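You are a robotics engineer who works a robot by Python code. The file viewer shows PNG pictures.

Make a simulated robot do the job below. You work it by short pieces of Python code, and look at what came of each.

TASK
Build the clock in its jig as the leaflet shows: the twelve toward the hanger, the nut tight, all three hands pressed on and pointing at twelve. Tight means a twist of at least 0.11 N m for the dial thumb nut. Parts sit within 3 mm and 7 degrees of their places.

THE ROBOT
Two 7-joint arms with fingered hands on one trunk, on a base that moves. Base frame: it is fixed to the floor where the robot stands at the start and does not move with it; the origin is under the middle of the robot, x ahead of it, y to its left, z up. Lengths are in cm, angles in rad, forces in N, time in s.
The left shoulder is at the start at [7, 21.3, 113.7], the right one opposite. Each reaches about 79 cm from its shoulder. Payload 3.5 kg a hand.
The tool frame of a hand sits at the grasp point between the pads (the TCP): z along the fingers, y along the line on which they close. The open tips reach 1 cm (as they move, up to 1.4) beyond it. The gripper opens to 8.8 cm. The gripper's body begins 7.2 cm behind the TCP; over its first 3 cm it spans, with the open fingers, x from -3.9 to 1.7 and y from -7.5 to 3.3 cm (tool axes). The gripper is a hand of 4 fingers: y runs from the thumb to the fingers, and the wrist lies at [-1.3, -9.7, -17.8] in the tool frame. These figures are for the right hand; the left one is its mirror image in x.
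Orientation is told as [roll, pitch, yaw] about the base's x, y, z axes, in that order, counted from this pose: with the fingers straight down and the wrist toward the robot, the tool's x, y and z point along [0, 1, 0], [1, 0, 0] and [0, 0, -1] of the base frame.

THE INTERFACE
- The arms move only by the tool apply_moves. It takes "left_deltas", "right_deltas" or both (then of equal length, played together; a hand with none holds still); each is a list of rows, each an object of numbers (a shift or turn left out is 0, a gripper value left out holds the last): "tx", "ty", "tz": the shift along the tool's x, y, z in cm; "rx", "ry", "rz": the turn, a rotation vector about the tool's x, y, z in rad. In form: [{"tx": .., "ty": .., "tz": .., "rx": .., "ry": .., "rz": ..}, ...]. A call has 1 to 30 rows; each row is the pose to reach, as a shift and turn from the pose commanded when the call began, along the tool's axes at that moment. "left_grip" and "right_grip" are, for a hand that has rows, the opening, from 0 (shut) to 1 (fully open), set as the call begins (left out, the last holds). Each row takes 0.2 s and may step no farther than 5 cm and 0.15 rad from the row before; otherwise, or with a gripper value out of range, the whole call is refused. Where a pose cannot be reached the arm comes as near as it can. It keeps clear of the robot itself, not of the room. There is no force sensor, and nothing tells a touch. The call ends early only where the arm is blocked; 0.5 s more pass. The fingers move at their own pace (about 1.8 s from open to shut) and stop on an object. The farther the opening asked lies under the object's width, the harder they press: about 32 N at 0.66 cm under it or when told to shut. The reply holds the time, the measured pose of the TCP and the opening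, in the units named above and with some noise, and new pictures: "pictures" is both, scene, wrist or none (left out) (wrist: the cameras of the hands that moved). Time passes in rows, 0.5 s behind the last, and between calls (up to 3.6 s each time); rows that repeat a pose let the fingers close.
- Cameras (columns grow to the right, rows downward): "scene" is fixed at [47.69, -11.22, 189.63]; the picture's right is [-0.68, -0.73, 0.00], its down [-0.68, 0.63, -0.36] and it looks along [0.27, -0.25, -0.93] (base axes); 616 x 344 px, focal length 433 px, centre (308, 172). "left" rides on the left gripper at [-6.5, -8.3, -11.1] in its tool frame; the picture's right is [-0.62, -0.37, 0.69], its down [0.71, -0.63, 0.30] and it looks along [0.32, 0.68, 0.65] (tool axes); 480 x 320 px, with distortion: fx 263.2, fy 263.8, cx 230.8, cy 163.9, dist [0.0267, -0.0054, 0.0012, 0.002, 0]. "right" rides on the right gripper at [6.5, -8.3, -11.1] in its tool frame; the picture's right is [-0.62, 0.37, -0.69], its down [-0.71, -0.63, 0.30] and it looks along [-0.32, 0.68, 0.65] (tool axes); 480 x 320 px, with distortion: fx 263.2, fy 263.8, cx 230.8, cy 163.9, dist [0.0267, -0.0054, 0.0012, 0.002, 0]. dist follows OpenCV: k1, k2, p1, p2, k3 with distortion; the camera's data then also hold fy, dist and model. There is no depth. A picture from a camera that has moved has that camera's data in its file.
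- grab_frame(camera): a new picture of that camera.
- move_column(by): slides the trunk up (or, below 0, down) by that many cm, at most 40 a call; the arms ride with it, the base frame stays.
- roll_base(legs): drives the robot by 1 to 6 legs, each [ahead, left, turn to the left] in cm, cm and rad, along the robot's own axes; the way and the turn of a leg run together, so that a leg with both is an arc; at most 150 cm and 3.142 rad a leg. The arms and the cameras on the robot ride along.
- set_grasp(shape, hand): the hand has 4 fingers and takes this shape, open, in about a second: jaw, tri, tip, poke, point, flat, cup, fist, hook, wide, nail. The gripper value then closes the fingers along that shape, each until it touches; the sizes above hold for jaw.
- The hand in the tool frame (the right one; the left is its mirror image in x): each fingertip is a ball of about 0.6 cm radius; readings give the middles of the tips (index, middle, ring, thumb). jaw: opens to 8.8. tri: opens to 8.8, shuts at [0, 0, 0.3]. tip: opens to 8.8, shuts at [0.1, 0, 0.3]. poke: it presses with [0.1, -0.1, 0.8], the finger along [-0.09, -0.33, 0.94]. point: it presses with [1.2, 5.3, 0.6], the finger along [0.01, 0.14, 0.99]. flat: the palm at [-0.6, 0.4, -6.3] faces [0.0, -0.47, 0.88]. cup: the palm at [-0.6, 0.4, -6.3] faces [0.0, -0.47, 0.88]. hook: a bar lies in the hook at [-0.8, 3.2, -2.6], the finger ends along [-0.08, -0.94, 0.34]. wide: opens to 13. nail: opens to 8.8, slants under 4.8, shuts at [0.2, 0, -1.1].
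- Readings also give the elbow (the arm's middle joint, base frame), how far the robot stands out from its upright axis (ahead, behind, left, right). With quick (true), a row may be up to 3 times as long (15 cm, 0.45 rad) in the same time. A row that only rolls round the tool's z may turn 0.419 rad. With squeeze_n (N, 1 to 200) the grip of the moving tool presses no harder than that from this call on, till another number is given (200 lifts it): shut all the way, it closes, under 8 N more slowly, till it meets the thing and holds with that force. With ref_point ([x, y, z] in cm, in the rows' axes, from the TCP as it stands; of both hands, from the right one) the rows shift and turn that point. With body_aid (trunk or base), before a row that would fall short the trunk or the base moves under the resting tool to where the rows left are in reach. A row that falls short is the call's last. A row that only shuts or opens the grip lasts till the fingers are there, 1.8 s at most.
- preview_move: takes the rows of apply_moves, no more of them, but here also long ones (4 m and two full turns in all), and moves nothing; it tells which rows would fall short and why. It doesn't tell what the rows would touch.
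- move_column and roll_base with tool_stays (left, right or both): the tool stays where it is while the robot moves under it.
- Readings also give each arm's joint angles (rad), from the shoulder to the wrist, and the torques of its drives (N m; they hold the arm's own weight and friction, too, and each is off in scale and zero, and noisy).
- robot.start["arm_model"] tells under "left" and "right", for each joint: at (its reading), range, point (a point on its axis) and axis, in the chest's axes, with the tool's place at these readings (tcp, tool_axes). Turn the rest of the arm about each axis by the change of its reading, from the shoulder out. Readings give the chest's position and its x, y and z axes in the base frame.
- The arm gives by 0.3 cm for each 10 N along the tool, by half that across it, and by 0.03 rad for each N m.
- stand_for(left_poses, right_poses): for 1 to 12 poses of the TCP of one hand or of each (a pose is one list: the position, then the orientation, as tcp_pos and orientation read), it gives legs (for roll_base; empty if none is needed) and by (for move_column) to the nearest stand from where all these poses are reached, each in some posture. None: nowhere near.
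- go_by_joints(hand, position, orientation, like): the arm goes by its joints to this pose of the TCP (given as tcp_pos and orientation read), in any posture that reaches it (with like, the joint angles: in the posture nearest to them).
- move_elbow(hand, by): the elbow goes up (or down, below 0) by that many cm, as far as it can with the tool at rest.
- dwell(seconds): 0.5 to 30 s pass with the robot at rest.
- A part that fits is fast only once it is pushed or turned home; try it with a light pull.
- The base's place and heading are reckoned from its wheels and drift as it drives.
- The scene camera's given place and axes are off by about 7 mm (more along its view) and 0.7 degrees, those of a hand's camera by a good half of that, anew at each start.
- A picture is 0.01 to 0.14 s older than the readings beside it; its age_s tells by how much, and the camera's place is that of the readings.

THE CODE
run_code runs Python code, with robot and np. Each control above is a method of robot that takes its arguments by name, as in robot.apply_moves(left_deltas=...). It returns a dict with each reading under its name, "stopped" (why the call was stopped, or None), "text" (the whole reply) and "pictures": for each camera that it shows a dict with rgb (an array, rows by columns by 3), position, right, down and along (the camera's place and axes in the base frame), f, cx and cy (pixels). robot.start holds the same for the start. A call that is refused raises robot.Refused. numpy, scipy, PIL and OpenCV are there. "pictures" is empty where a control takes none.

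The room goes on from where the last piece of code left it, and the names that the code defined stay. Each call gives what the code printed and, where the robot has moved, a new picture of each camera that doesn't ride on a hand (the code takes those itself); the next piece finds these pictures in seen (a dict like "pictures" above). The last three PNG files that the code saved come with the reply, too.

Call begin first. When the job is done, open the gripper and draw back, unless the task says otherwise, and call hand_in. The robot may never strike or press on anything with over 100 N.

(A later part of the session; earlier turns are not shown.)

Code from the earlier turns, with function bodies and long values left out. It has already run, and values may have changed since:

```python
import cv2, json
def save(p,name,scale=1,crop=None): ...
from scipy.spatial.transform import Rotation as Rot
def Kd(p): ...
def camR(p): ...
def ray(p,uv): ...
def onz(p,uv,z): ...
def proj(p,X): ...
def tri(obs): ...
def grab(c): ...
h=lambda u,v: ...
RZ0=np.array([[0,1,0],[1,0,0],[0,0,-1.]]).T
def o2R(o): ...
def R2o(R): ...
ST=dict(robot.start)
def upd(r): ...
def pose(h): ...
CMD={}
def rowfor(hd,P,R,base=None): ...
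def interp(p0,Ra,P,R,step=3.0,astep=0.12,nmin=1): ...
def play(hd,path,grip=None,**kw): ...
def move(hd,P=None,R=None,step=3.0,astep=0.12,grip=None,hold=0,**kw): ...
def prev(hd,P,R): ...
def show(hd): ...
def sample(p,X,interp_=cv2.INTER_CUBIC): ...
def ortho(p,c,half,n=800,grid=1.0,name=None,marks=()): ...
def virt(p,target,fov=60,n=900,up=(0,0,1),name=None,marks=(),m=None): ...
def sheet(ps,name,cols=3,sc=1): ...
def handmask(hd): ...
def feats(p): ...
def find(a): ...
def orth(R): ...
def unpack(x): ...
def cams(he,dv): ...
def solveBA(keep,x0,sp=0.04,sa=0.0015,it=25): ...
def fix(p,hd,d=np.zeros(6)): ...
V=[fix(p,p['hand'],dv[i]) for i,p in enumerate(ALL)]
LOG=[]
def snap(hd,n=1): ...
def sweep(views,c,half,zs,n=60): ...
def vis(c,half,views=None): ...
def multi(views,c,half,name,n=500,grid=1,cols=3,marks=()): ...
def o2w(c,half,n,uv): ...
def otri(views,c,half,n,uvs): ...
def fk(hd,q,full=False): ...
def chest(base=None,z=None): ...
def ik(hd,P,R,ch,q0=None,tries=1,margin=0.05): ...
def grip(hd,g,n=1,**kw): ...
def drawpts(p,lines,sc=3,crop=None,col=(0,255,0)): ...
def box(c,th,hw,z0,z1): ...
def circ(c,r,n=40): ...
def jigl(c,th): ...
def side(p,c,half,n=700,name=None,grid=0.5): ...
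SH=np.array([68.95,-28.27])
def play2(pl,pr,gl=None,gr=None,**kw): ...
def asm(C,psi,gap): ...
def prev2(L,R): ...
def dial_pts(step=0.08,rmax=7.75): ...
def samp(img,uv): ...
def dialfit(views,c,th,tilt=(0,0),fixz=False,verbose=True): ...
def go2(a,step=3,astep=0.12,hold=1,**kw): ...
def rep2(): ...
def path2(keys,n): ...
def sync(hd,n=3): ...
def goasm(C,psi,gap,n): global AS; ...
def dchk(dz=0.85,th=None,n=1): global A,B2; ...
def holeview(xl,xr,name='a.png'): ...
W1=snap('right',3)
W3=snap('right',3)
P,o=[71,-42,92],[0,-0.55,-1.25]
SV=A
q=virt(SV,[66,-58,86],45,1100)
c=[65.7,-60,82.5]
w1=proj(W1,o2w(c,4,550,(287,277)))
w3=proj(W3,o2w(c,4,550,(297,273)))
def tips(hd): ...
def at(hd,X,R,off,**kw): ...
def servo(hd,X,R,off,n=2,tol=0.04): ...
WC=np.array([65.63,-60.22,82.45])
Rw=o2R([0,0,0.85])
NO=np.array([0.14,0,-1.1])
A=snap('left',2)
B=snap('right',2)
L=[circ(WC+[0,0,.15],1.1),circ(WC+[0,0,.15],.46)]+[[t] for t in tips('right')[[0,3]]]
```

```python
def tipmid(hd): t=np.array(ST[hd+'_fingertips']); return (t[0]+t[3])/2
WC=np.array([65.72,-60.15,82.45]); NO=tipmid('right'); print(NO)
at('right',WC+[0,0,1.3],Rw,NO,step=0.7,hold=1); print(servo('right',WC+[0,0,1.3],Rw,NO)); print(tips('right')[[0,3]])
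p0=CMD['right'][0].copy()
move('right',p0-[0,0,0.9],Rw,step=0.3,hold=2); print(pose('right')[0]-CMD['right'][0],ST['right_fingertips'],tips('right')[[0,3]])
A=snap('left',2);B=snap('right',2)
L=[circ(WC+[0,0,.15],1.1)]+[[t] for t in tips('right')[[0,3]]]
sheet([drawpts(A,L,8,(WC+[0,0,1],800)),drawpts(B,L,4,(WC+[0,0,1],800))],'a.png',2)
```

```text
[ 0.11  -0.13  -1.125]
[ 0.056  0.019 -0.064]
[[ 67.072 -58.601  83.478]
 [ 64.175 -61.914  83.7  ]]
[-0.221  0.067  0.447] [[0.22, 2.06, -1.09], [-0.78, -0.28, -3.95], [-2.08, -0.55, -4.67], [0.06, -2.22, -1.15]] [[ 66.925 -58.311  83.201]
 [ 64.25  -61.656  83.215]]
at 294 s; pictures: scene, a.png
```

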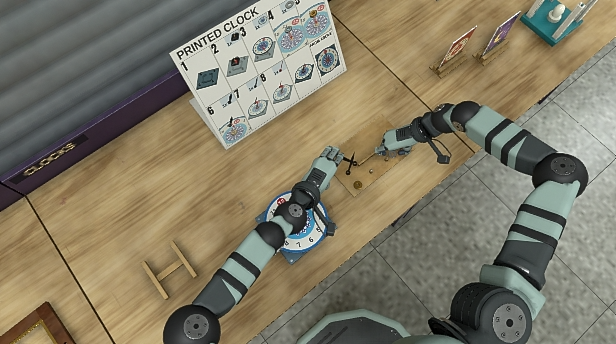

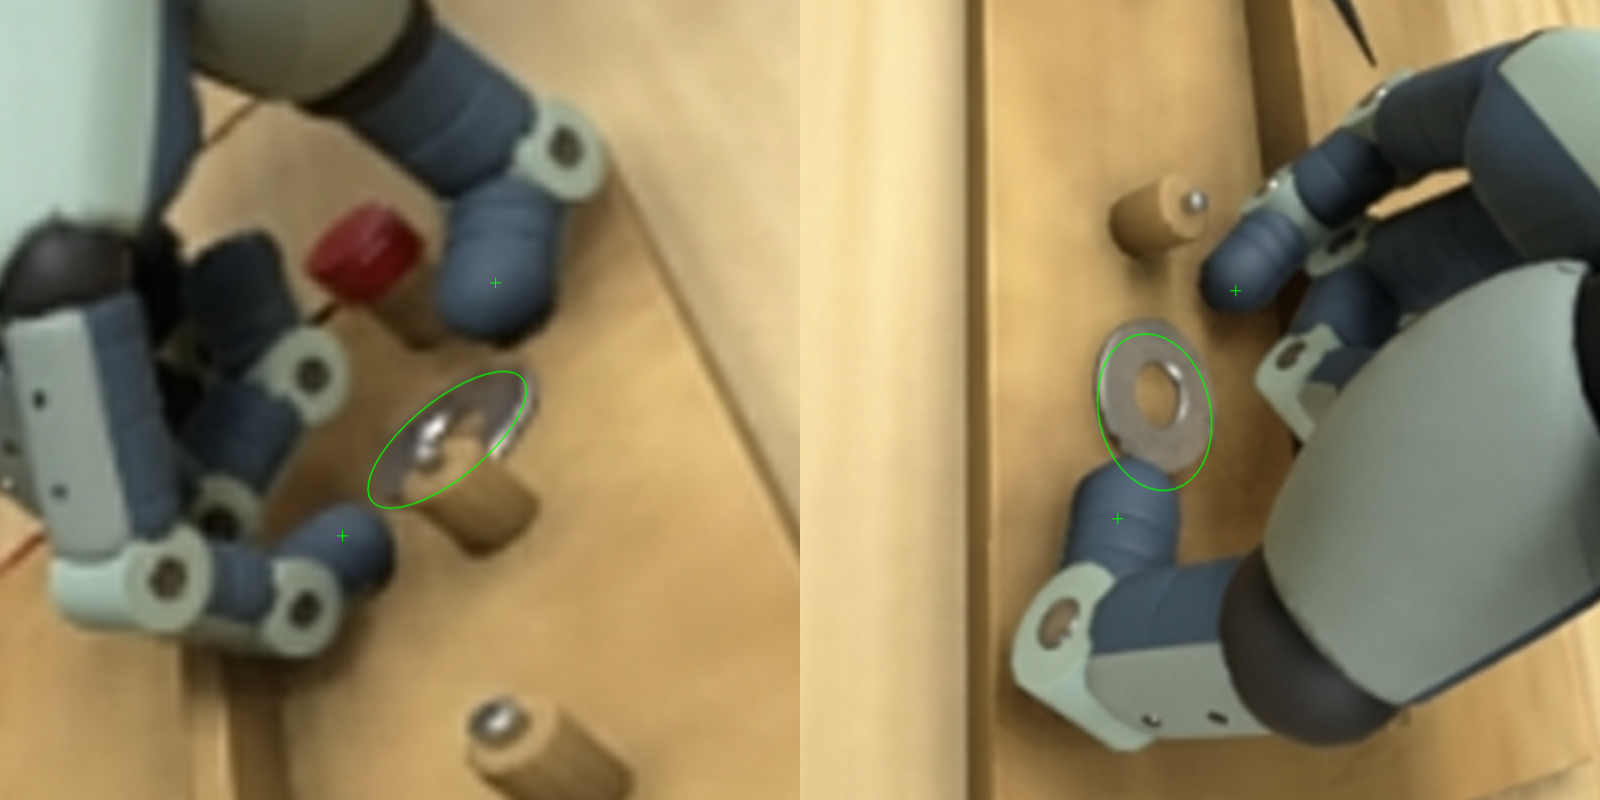

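```python
move('right',CMD['right'][0]+[0.05,0.02,0.12],Rw)
grip('right',0,6,squeeze_n=5); print(ST['right_opening'],ST['right_fingertips'],pose('right')[0]-CMD['right'][0])
B0=snap('right');A0=snap('left')
move('right',CMD['right'][0]+[0,0,2.4],Rw,step=0.8,hold=1);print(ST['right_opening'],ST['right_fingertips'])
A=snap('left',2);B=snap('right',2)
sheet([drawpts(A0,[],8,(WC+[0,0,1],600)),drawpts(B0,[],4,(WC+[0,0,1],600)),drawpts(A,[],8,(WC+[0,0,2],600)),drawpts(B,[],4,(WC+[0,0,2],600))],'a.png',2)
```

```text
1.61 [[0.34, 1.25, -1.1], [-0.67, -0.31, -4.35], [-2.13, -0.64, -5.01], [0.3, -1.63, -1.02]] [ 0.199 -0.013  0.337]
0.0 [[0.29, 0.42, -0.99], [-0.71, -0.37, -3.96], [-2.15, -0.56, -4.69], [0.26, -0.71, -1.07]]
at 299 s; pictures: scene, a.png
```

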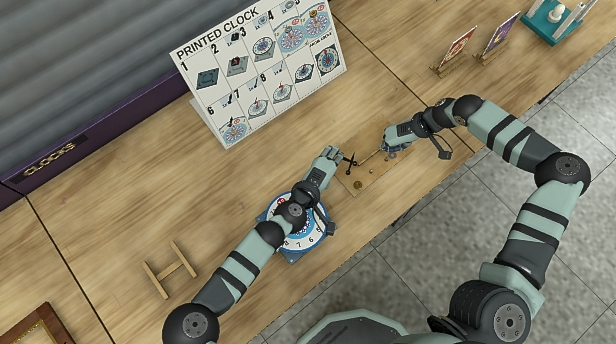

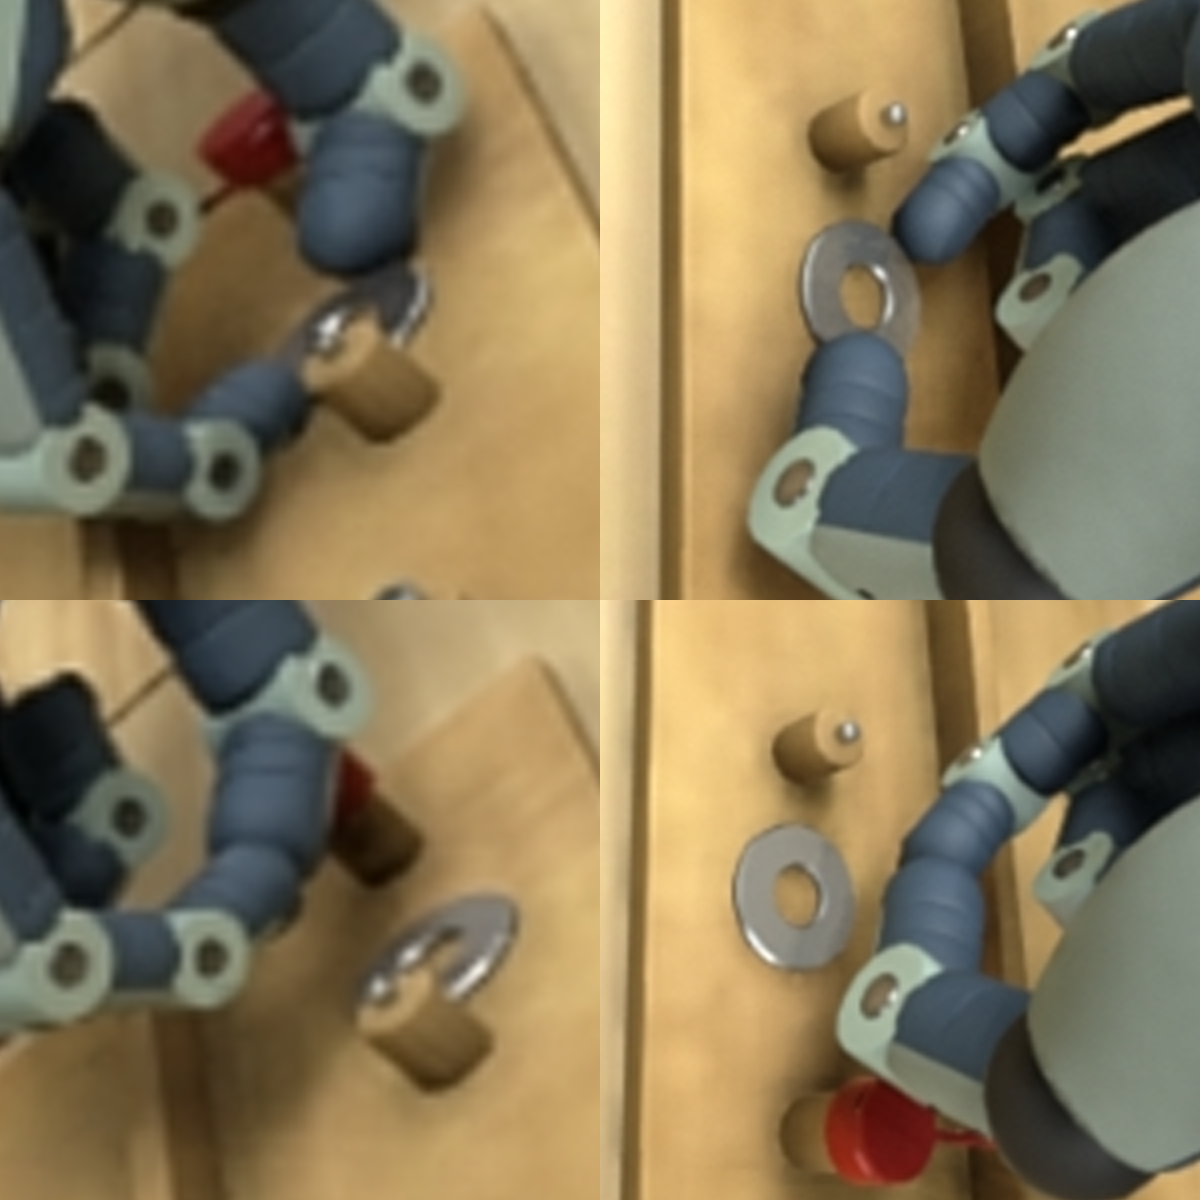

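```python
for p,nm in((B0,'closed'),(B,'after')):
    im=ortho(p,[65.7,-60.1,82.65],2.5,500,0.5,marks=[(65.72,-60.15)])
    globals()['im_'+nm]=im
print(B0['tcp'][0]+B0['tcp'][1]@np.array([0.34,1.25,-1.1]),B0['tcp'][0]+B0['tcp'][1]@np.array([0.3,-1.63,-1.02]))
sheet([im_closed,im_after],'b.png',2)
move('right',CMD['right'][0]+[0,0,8],Rw,grip=0.25,squeeze_n=5)
move('left',[71,-38,96],[0,-0.55,-1.25])
A=snap('left')
for uv in[(300,40),(340,60),(380,60),(400,100),(350,120)]:
    o,v=ray(A,uv);print(uv,o,v,o+13*v)
```

```text
[ 66.789 -58.905  83.213] [ 64.925 -61.1    83.122]
(300, 40) [ 61.058 -27.734 100.922] [ 0.162 -0.98  -0.113] [ 63.16  -40.479  99.457]
(340, 60) [ 61.058 -27.734 100.922] [ 0.123 -0.96  -0.253] [ 62.652 -40.211  97.638]
(380, 60) [ 61.058 -27.734 100.922] [ 0.047 -0.94  -0.337] [ 61.674 -39.958  96.54 ]
(400, 100) [ 61.058 -27.734 100.922] [ 0.083 -0.885 -0.459] [ 62.132 -39.234  94.956]
(350, 120) [ 61.058 -27.734 100.922] [ 0.223 -0.885 -0.408] [ 63.951 -39.244  95.617]
at 302 s; pictures: scene, b.png
```

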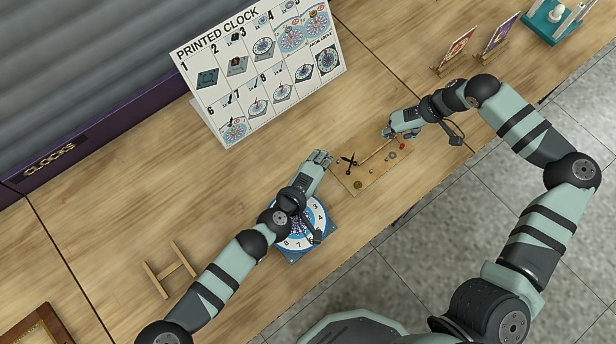

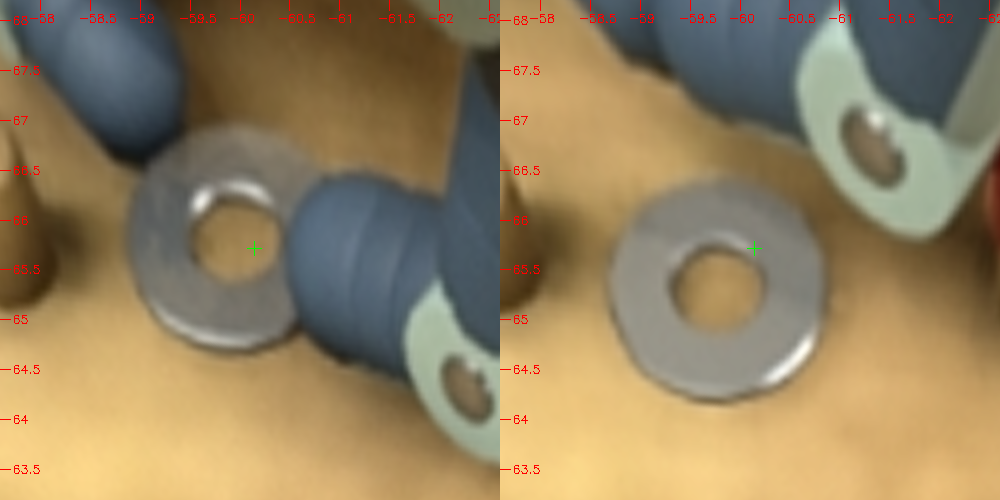

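```python
X=np.array([62.0,-41.5,99.5]); Rv=o2R([0,0,-0.1])
print(prev('right',X-Rv@NO,Rv)[:300])
at('right',[62,-55,99.5],Rv,NO); at('right',X,Rv,NO,step=1.5,hold=1); show('right')
A=snap('left',4); print(tips('right'))
save(A,'b.png',2); virt(A,X,34,1100,name='a.png',m=800,marks=tips('right')[[0,3]]);
```

```text
every row is in reach
right fingertips at the last pose, as now bent (base frame): [[63.6, -41.6, 99.3], [61.5, -42.3, 102.3], [61.1, -43.7, 102.9], [60.2, -41.3, 99.4]]
right [61.88, -41.75, 98.46] [-0.001, -0.004, -0.092] open 2.15 q [2.517, 1.056, 0.932, 2.51, 1.25, 0.22, -0.164] elb [38.68, -61.66, 125.76] t 306.4
[[ 63.638 -41.675  99.486]
 [ 61.53  -42.408 102.47 ]
 [ 61.104 -43.844 103.082]
 [ 60.189 -41.396  99.663]]
at 307 s; pictures: scene, b.png, a.png
```

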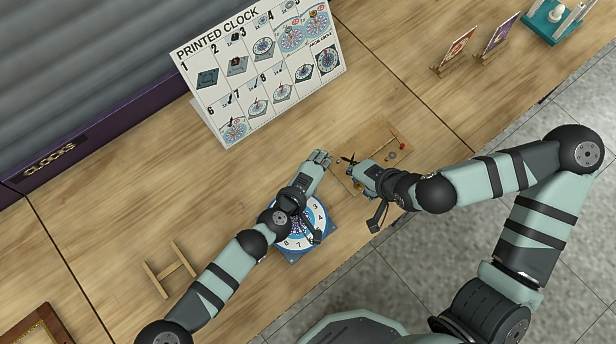

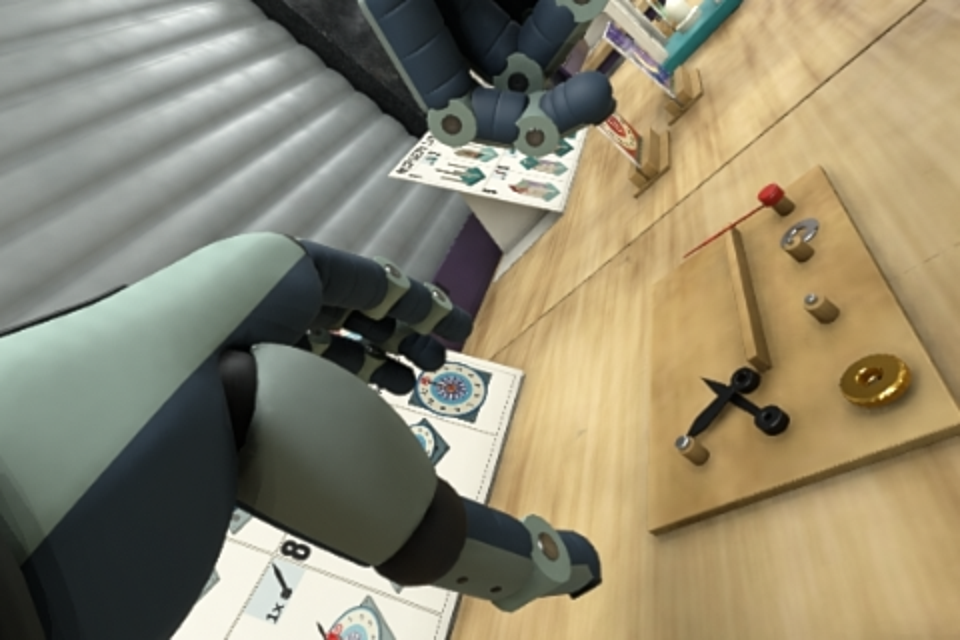

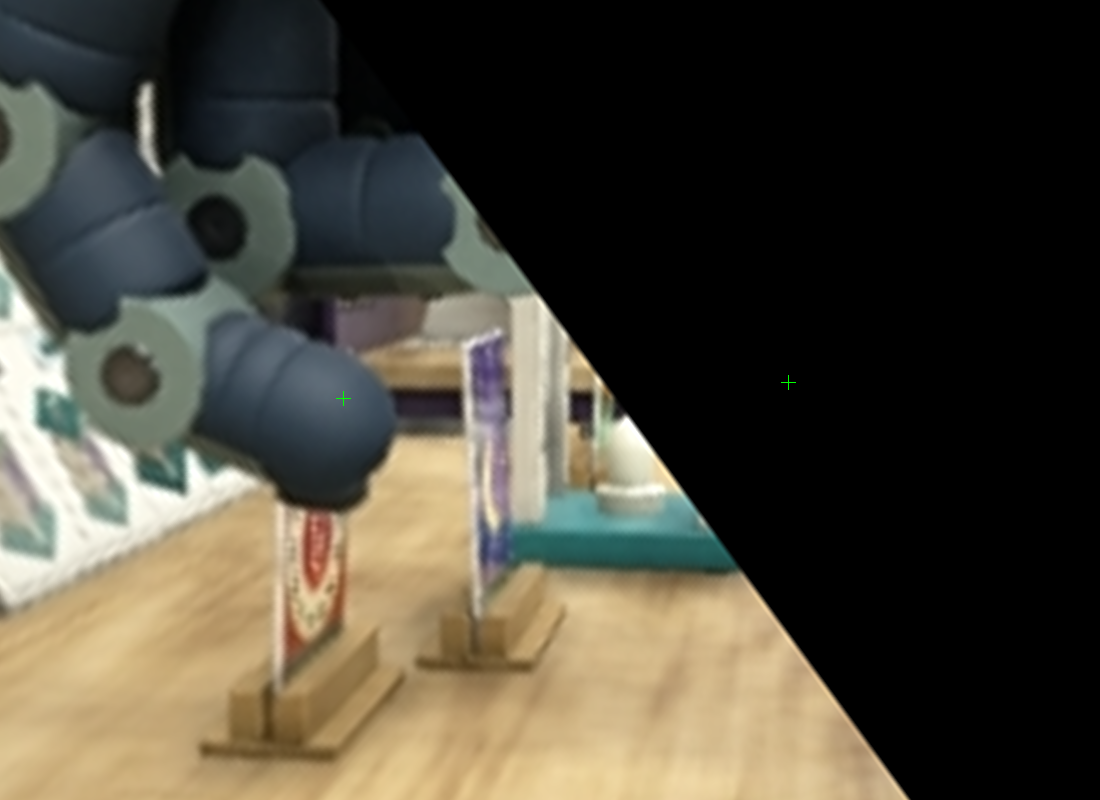

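```python
X=np.array([63.6,-42.5,98.2]); at('right',X,Rv,NO,step=1.5,hold=1)
A=snap('left',4); print(tips('right'))
virt(A,X,30,1300,name='a.png',m=800,marks=tips('right')[[0,3]]);
```

```text
[[ 65.228 -42.605  97.996]
 [ 63.12  -43.338 100.98 ]
 [ 62.694 -44.774 101.592]
 [ 61.779 -42.326  98.173]]
at 308 s; pictures: scene, a.png
```

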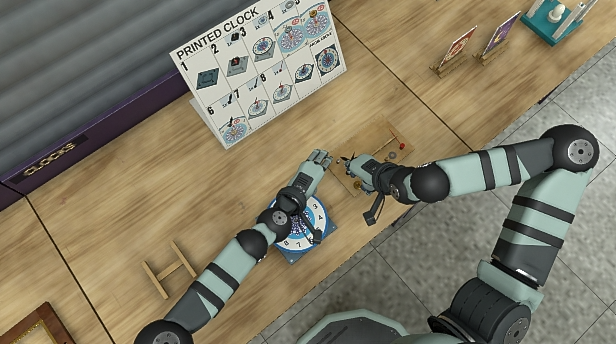

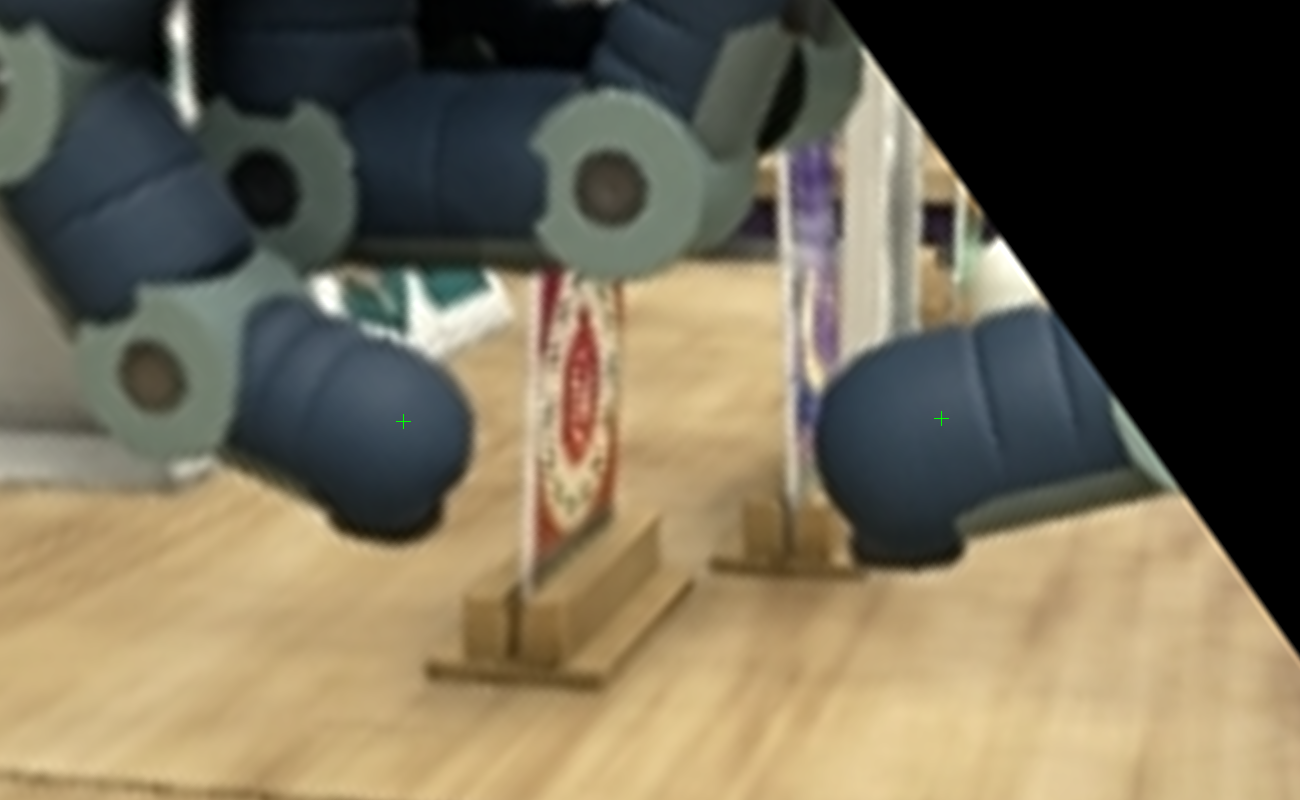

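```python
Rw=o2R([0,0,0.7]); WC=np.array([65.3,-59.8,82.45])
at('right',[64,-56,96],Rv,NO,grip=0.34); at('right',WC+[0,0,6],Rw,NO); NO=tipmid('right'); sync('right'); at('right',WC+[0,0,2.2],Rw,NO,step=1.5,hold=2)
move('left',[72,-45,90],[0,-0.55,-1.35],hold=1); show('left')
def findwasher(p,c,z=82.65):
    im=ortho(p,[c[0],c[1],z],2.0,400,0).astype(float)
    sat=(im[...,0]-im[...,2])/(im.sum(2)/3+1)
    g=cv2.GaussianBlur(sat,(0,0),2); t=np.linspace(0,2*np.pi,90,endpoint=False)
    best=(-9,0,0)
    from scipy.ndimage import map_coordinates as mcd
    def sc(u,v):
        f=lambda r:mcd(g,[v+r*np.sin(t),u+r*np.cos(t)],order=1)
        return np.clip(f(122)-f(100),0,0.3).mean()+0.5*np.clip(f(32)-f(58),0,0.3).mean()
    for u in range(130,271,4):
        for v in range(130,271,4):
            s=sc(u,v)
            if s>best[0]:best=(s,u,v)
    g_=[(sc(u,v),u,v) for u in range(best[1]-8,best[1]+9) for v in range(best[2]-8,best[2]+9)]; g_=np.array(g_); k=g_[:,0]>g_[:,0].max()*0.985
    return o2w([c[0],c[1],z],2.0,400,g_[k,1:].mean(0)),g_[:,0].max()
B=snap('right',2);A=snap('left',2); w,s=findwasher(B,WC); print(w,s,tips('right')[[0,3]])
L=[circ(w,1.1)]+[[t] for t in tips('right')[[0,3]]]
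sheet([drawpts(A,L,8,(WC+[0,0,1],800)),drawpts(B,L,4,(WC+[0,0,1],800))],'a.png',2)
```

```text
left [71.9, -44.95, 89.86] [0.005, -0.545, -1.353] open 6.93 q [1.555, -0.134, 1.103, 1.162, -0.059, -0.023, -1.408] elb [59.6, -1.66, 111.93] t 315.0
[ 65.371 -59.853  82.65 ] 0.3846506611262561 [[ 66.866 -58.269  84.561]
 [ 63.652 -61.097  84.741]]
at 316 s; pictures: scene, a.png
```

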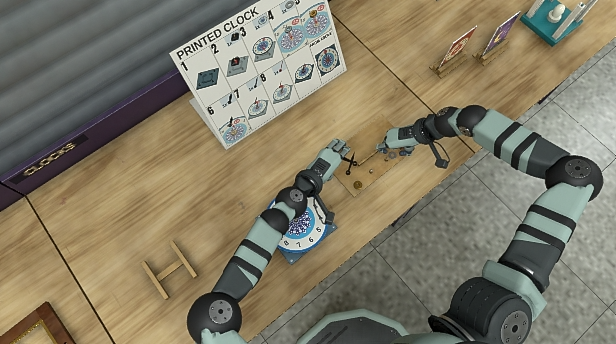

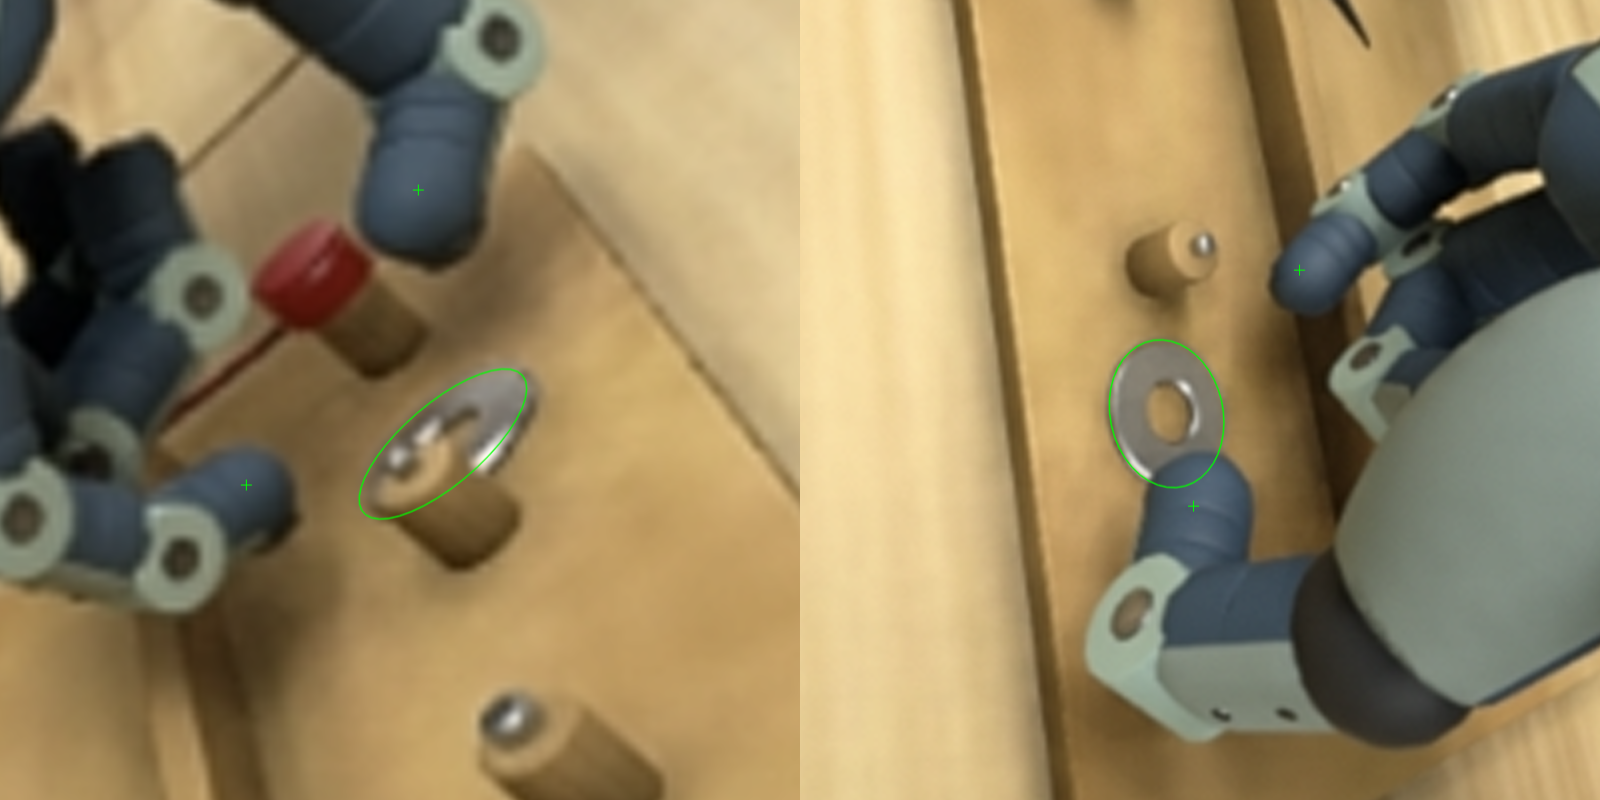

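```python
def toolcam(p):
    """the picture's camera expressed in a z-up frame riding on the tool: X=tool y, Y=tool x, Z=-tool z"""
    hd=p['hand']; q=dict(p); R,P=TC[hd]; q['position']=P; q['right'],q['down'],q['along']=R.T; return q
TC={}
for hd in('left','right'):
    Rs=[];Ps=[]
    for p in LOG+V:
        if p['hand']==hd:
            tp,tR=p['tcp']; Rs.append(RZ0@tR.T@camR(p)); Ps.append(RZ0@tR.T@(p['position']-tp))
    TC[hd]=(Rot.from_matrix(Rs).mean().as_matrix(),np.median(Ps,0)); print(hd,TC[hd][1],np.std(Ps,0))
def T2U(t): return np.array(t)@RZ0.T
WC=np.array([w[0],w[1],82.45]); NO=np.array([0.25,-0.05,-1.1])
at('right',WC+[0,0,1.2],Rw,NO,step=0.5,hold=1)
at('right',WC+[0,0,0.55],Rw,NO,step=0.25,hold=2)
B=snap('right',2); print(pose('right')[0]-CMD['right'][0],T2U(ST['right_fingertips'])[[0,3]]); print(findwasher(toolcam(B),[0,0.2],0.55))
ortho(toolcam(B),[0,0,0.55],3,700,0.5,'a.png');
```

```text
left [-8.344 -6.248 11.026] [0.105 0.095 0.095]
right [-8.341  6.587 11.461] [0.073 0.081 0.061]
[-0.2    0.142  0.15 ] [[ 2.05  0.06  1.09]
 [-2.06  0.06  1.21]]
(array([0.03 , 0.088, 0.55 ]), np.float64(0.4101399707705491))
at 319 s; pictures: scene, a.png
```

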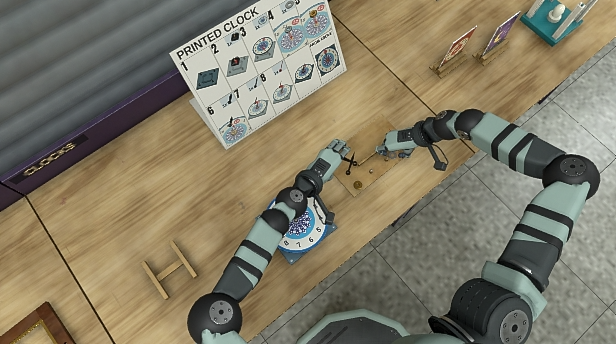

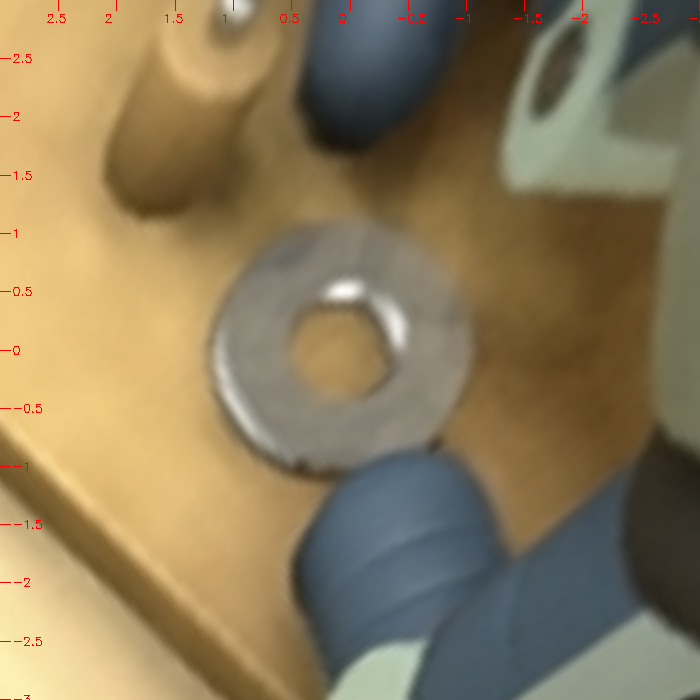

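```python
move('right',CMD['right'][0]-[0,0,0.12],Rw,hold=1)
ims=[]
def st(hd='right'): print(ST[hd+'_opening'],np.array(ST[hd+'_fingertips'])[[0,3]].tolist(),'err',pose(hd)[0]-CMD[hd][0],'t',ST['time_s'])
grip('right',0,3,squeeze_n=3); st()
B=snap('right');A=snap('left');st(); ims+=[ortho(toolcam(B),[0,0,0.55],2.5,600,0.5),drawpts(A,[],10,(WC+[0,0,0.7],600))]
upd(robot.dwell(seconds=1.0))
B=snap('right');A=snap('left');st(); ims+=[ortho(toolcam(B),[0,0,0.55],2.5,600,0.5),drawpts(A,[],10,(WC+[0,0,0.7],600))]
sheet(ims,'a.png',2)
```

```text
1.71 [[0.22, 1.27, -1.09], [0.27, -1.61, -1.29]] err [0.05  0.222 0.27 ] t 320.5
1.71 [[0.2, 1.45, -1.13], [0.17, -1.48, -1.25]] err [0.03  0.202 0.24 ] t 321.5
1.71 [[0.2, 1.45, -1.13], [0.17, -1.48, -1.25]] err [0.03  0.202 0.24 ] t 323.6
at 324 s; pictures: scene, a.png
```

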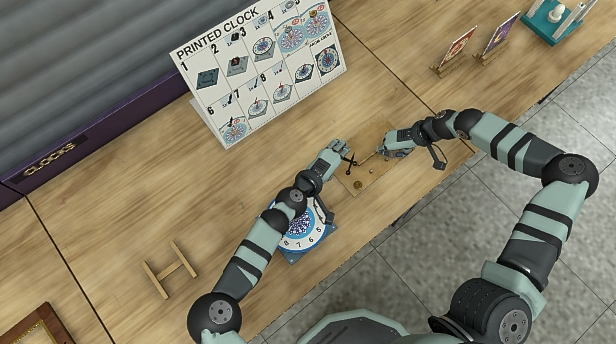

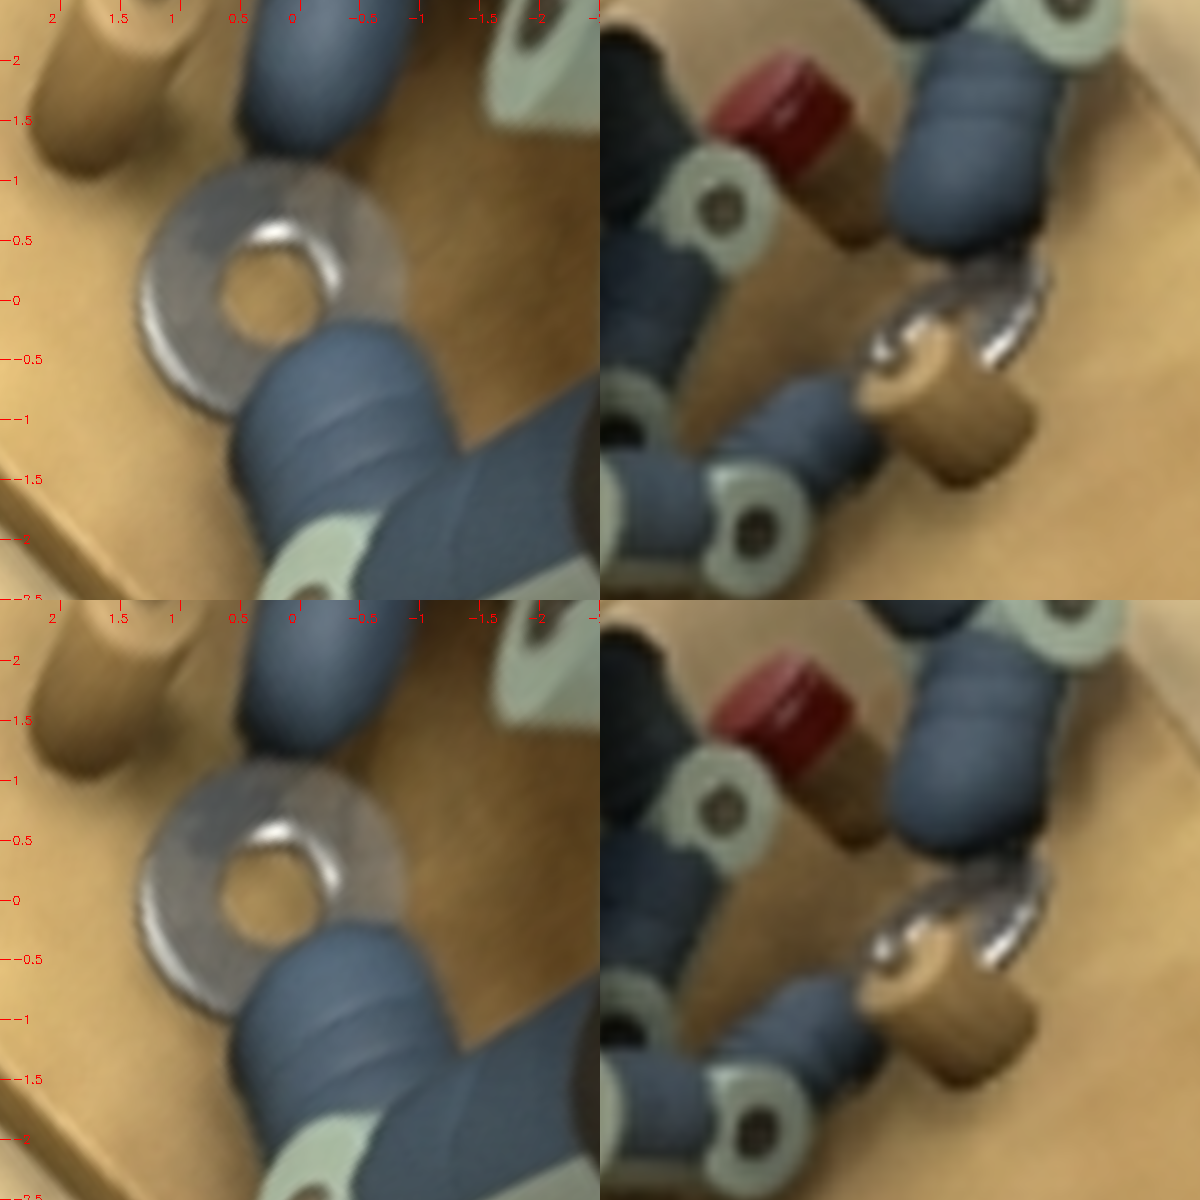

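```python
ims=[]
for dz in(0.3,0.3,0.6):
    move('right',CMD['right'][0]+[0,0,dz],Rw,step=0.15); st()
    B=snap('right');A=snap('left'); ims+=[ortho(toolcam(B),[0,0,0.55],2.5,450,0.5),drawpts(A,[],8,(WC+[0,0,0.7],450))]
sheet(ims[0::2]+ims[1::2],'a.png',3)
```

```text
1.66 [[0.26, 1.37, -1.11], [0.17, -1.48, -1.25]] err [-0.11   0.032  0.18 ] t 324.1
1.59 [[0.26, 1.37, -1.11], [0.17, -1.63, -1.08]] err [-0.08   0.032  0.11 ] t 325.9
1.59 [[0.26, 1.37, -1.11], [0.17, -1.63, -1.08]] err [-0.17  -0.208 -0.01 ] t 328.1
at 329 s; pictures: scene, a.png
```

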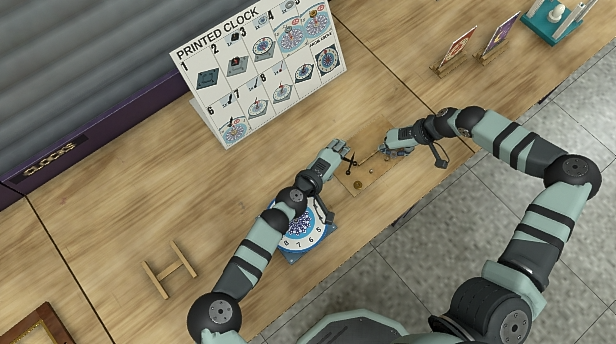

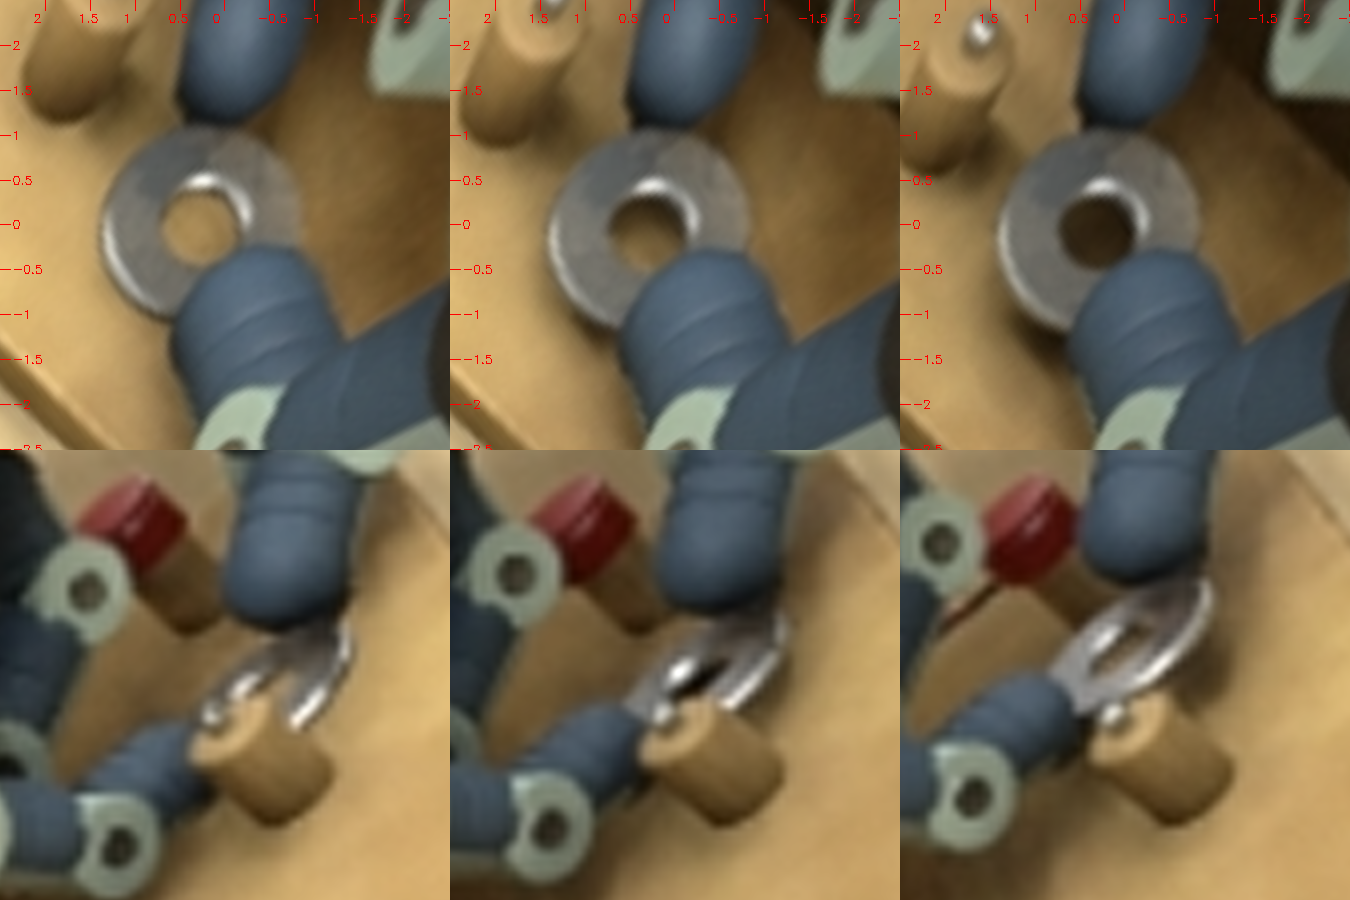

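```python
move('right',CMD['right'][0]+[0,0,2],Rw,step=0.6)
move('left',[72,-45,97],[0,-0.55,-1.35]); move('left',[78,-18,97],[0,-0.55,-1.35]); 
print(prev('left',[79,-19,88],[0,-0.65,-1.35])[:200]); move('left',[79,-19,88],[0,-0.65,-1.35],hold=1); show('left')
WO=np.array([0.28,-0.05,-0.5]); Rs=o2R([0,0,0.5])
at('right',[65.4,-59.8,90.5],Rw,WO,step=1.2); st()
at('right',[SH[0],SH[1],90.5],Rs,WO,step=2,hold=1); st(); show('right')
B=snap('right',2);A=snap('left',2); print(A['position'])
def shaftl(c):
    L=[]
    for r,z in((.4,85.5),(.28,86.42),(.18,87.22),(.1,87.9)): L.append(circ([c[0],c[1],z],r))
    return L
sheet([drawpts(A,shaftl(SH),6,([SH[0],SH[1],88.5],800)),drawpts(B,shaftl(SH),5,([SH[0],SH[1],88.5],800))],'a.png',2)
```

```text
every row is in reach
left fingertips at the last pose, as now bent (base frame): [[79.3, -22.6, 90.1], [80.6, -22.2, 90.2], [82.0, -21.7, 90.5], [78.2, -15.9, 85.3]]
left [78.79, -19.03, 87.86] [0.0, -0.648, -1.353] open 6.93 q [1.494, 0.562, 1.075, 1.415, -0.246, -0.415, -1.681] elb [58.06, 18.19, 109.82] t 335.0
1.59 [[0.32, 1.29, -1.07], [0.2, -1.45, -1.25]] err [-0.019  0.032 -0.02 ] t 336.4
1.59 [[0.32, 1.29, -1.07], [0.2, -1.45, -1.25]] err [-0.218 -0.408  0.1  ] t 340.8
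right [68.91, -28.9, 90.1] [0.002, -0.003, 0.5] open 1.59 q [2.103, 0.719, 0.897, 2.168, 0.646, 0.305, -0.805] elb [48.79, -55.42, 123.76] t 340.8
[69.957 -7.233 91.599]
at 342 s; pictures: scene, a.png
```

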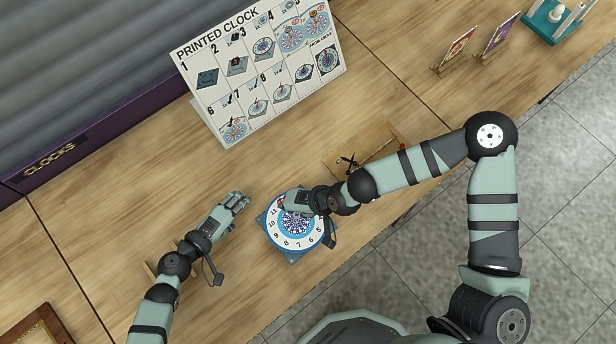

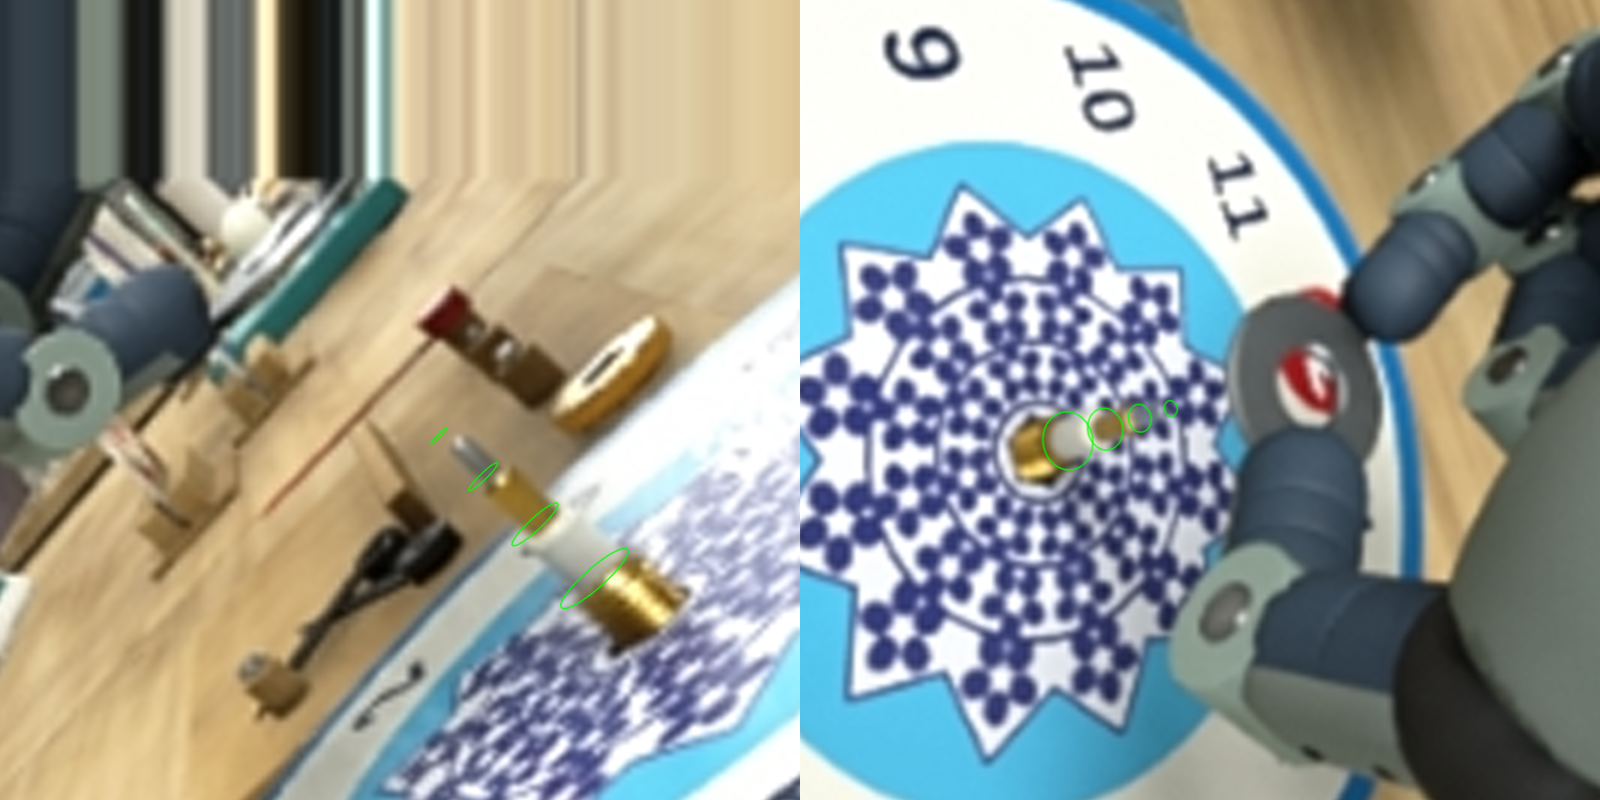

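```python
sync('right'); at('right',[SH[0],SH[1],88.6],Rs,WO,step=0.6,hold=1)
def look(zc=87.3,half=2.2,n=2,name='a.png',px=750):
    global A,B
    B=snap('right',n);A=snap('left',n); ims=[]
    for p in(A,B):
        im=side(p,[SH[0],SH[1],zc],half,px); ims.append(im)
        a=np.r_[SH,0]-p['position'];a[2]=0;a/=np.linalg.norm(a); print(p['hand'],'right dir',np.array([a[1],-a[0]]),end='; ')
    print('cm/px',2*half/(px-1)); sheet(ims,name,2)
look(); st()
```

```text
left right dir [-0.999  0.047]; right right dir [-0.164 -0.986]; cm/px 0.005874499332443258
1.59 [[0.32, 1.29, -1.07], [0.2, -1.45, -1.25]] err [ 0.052  0.202 -0.04 ] t 344.9
at 345 s; pictures: scene, a.png
```

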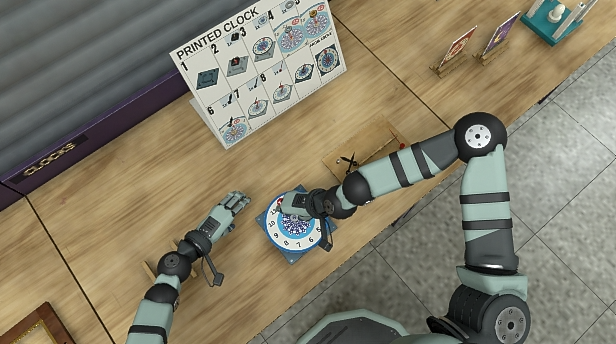

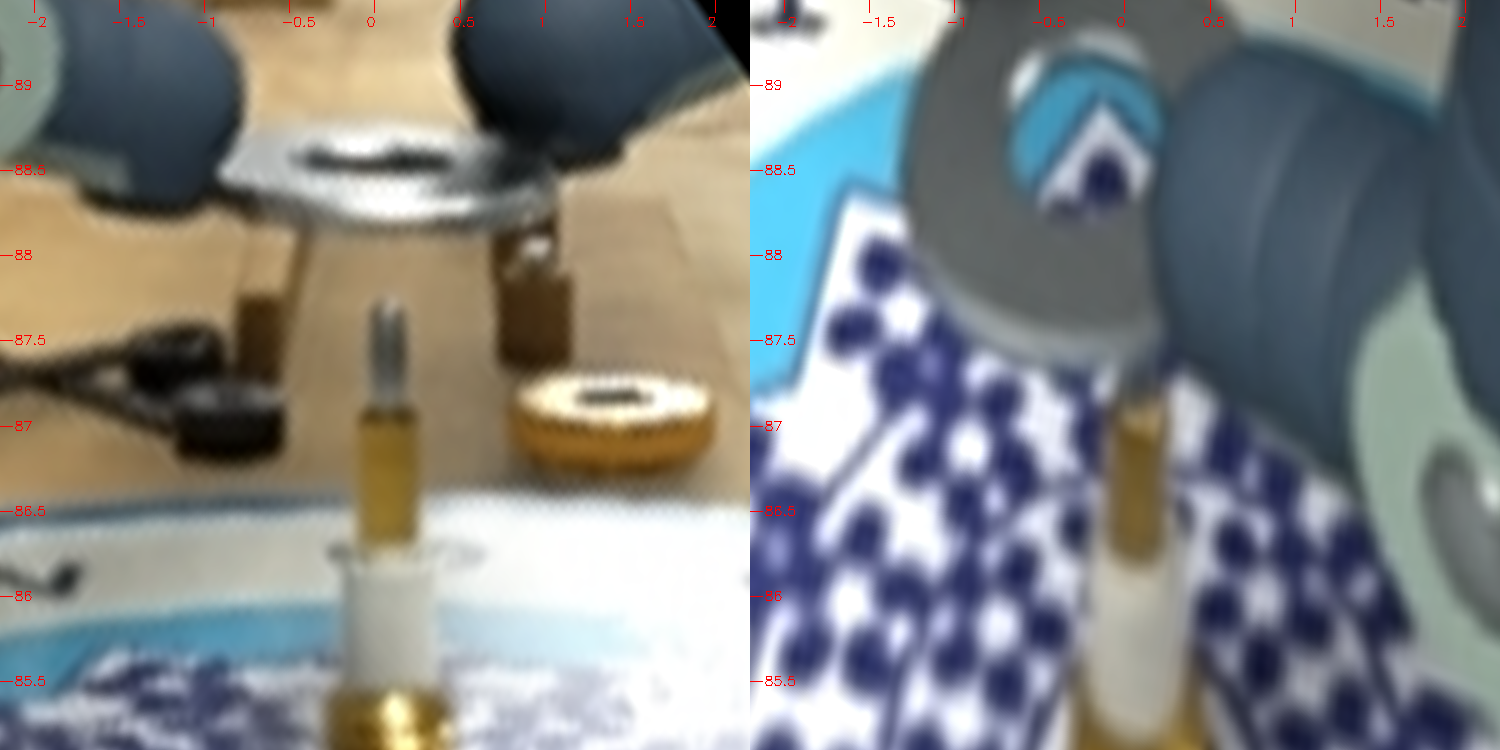

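```python
def rel(hd,d,step=0.3,hold=1,**kw): return move(hd,CMD[hd][0]+np.array(d,float),CMD[hd][1],step=step,hold=hold,**kw)
rel('right',[-0.1,-0.24,0]); rel('right',[0,0,-1.6],0.4); look(86.6); st()
```

```text
left right dir [-0.999  0.048]; right right dir [-0.147 -0.989]; cm/px 0.005874499332443258
1.59 [[0.32, 1.29, -1.07], [0.2, -1.45, -1.25]] err [0.142 0.222 0.1  ] t 347.8
at 348 s; pictures: scene, a.png
```

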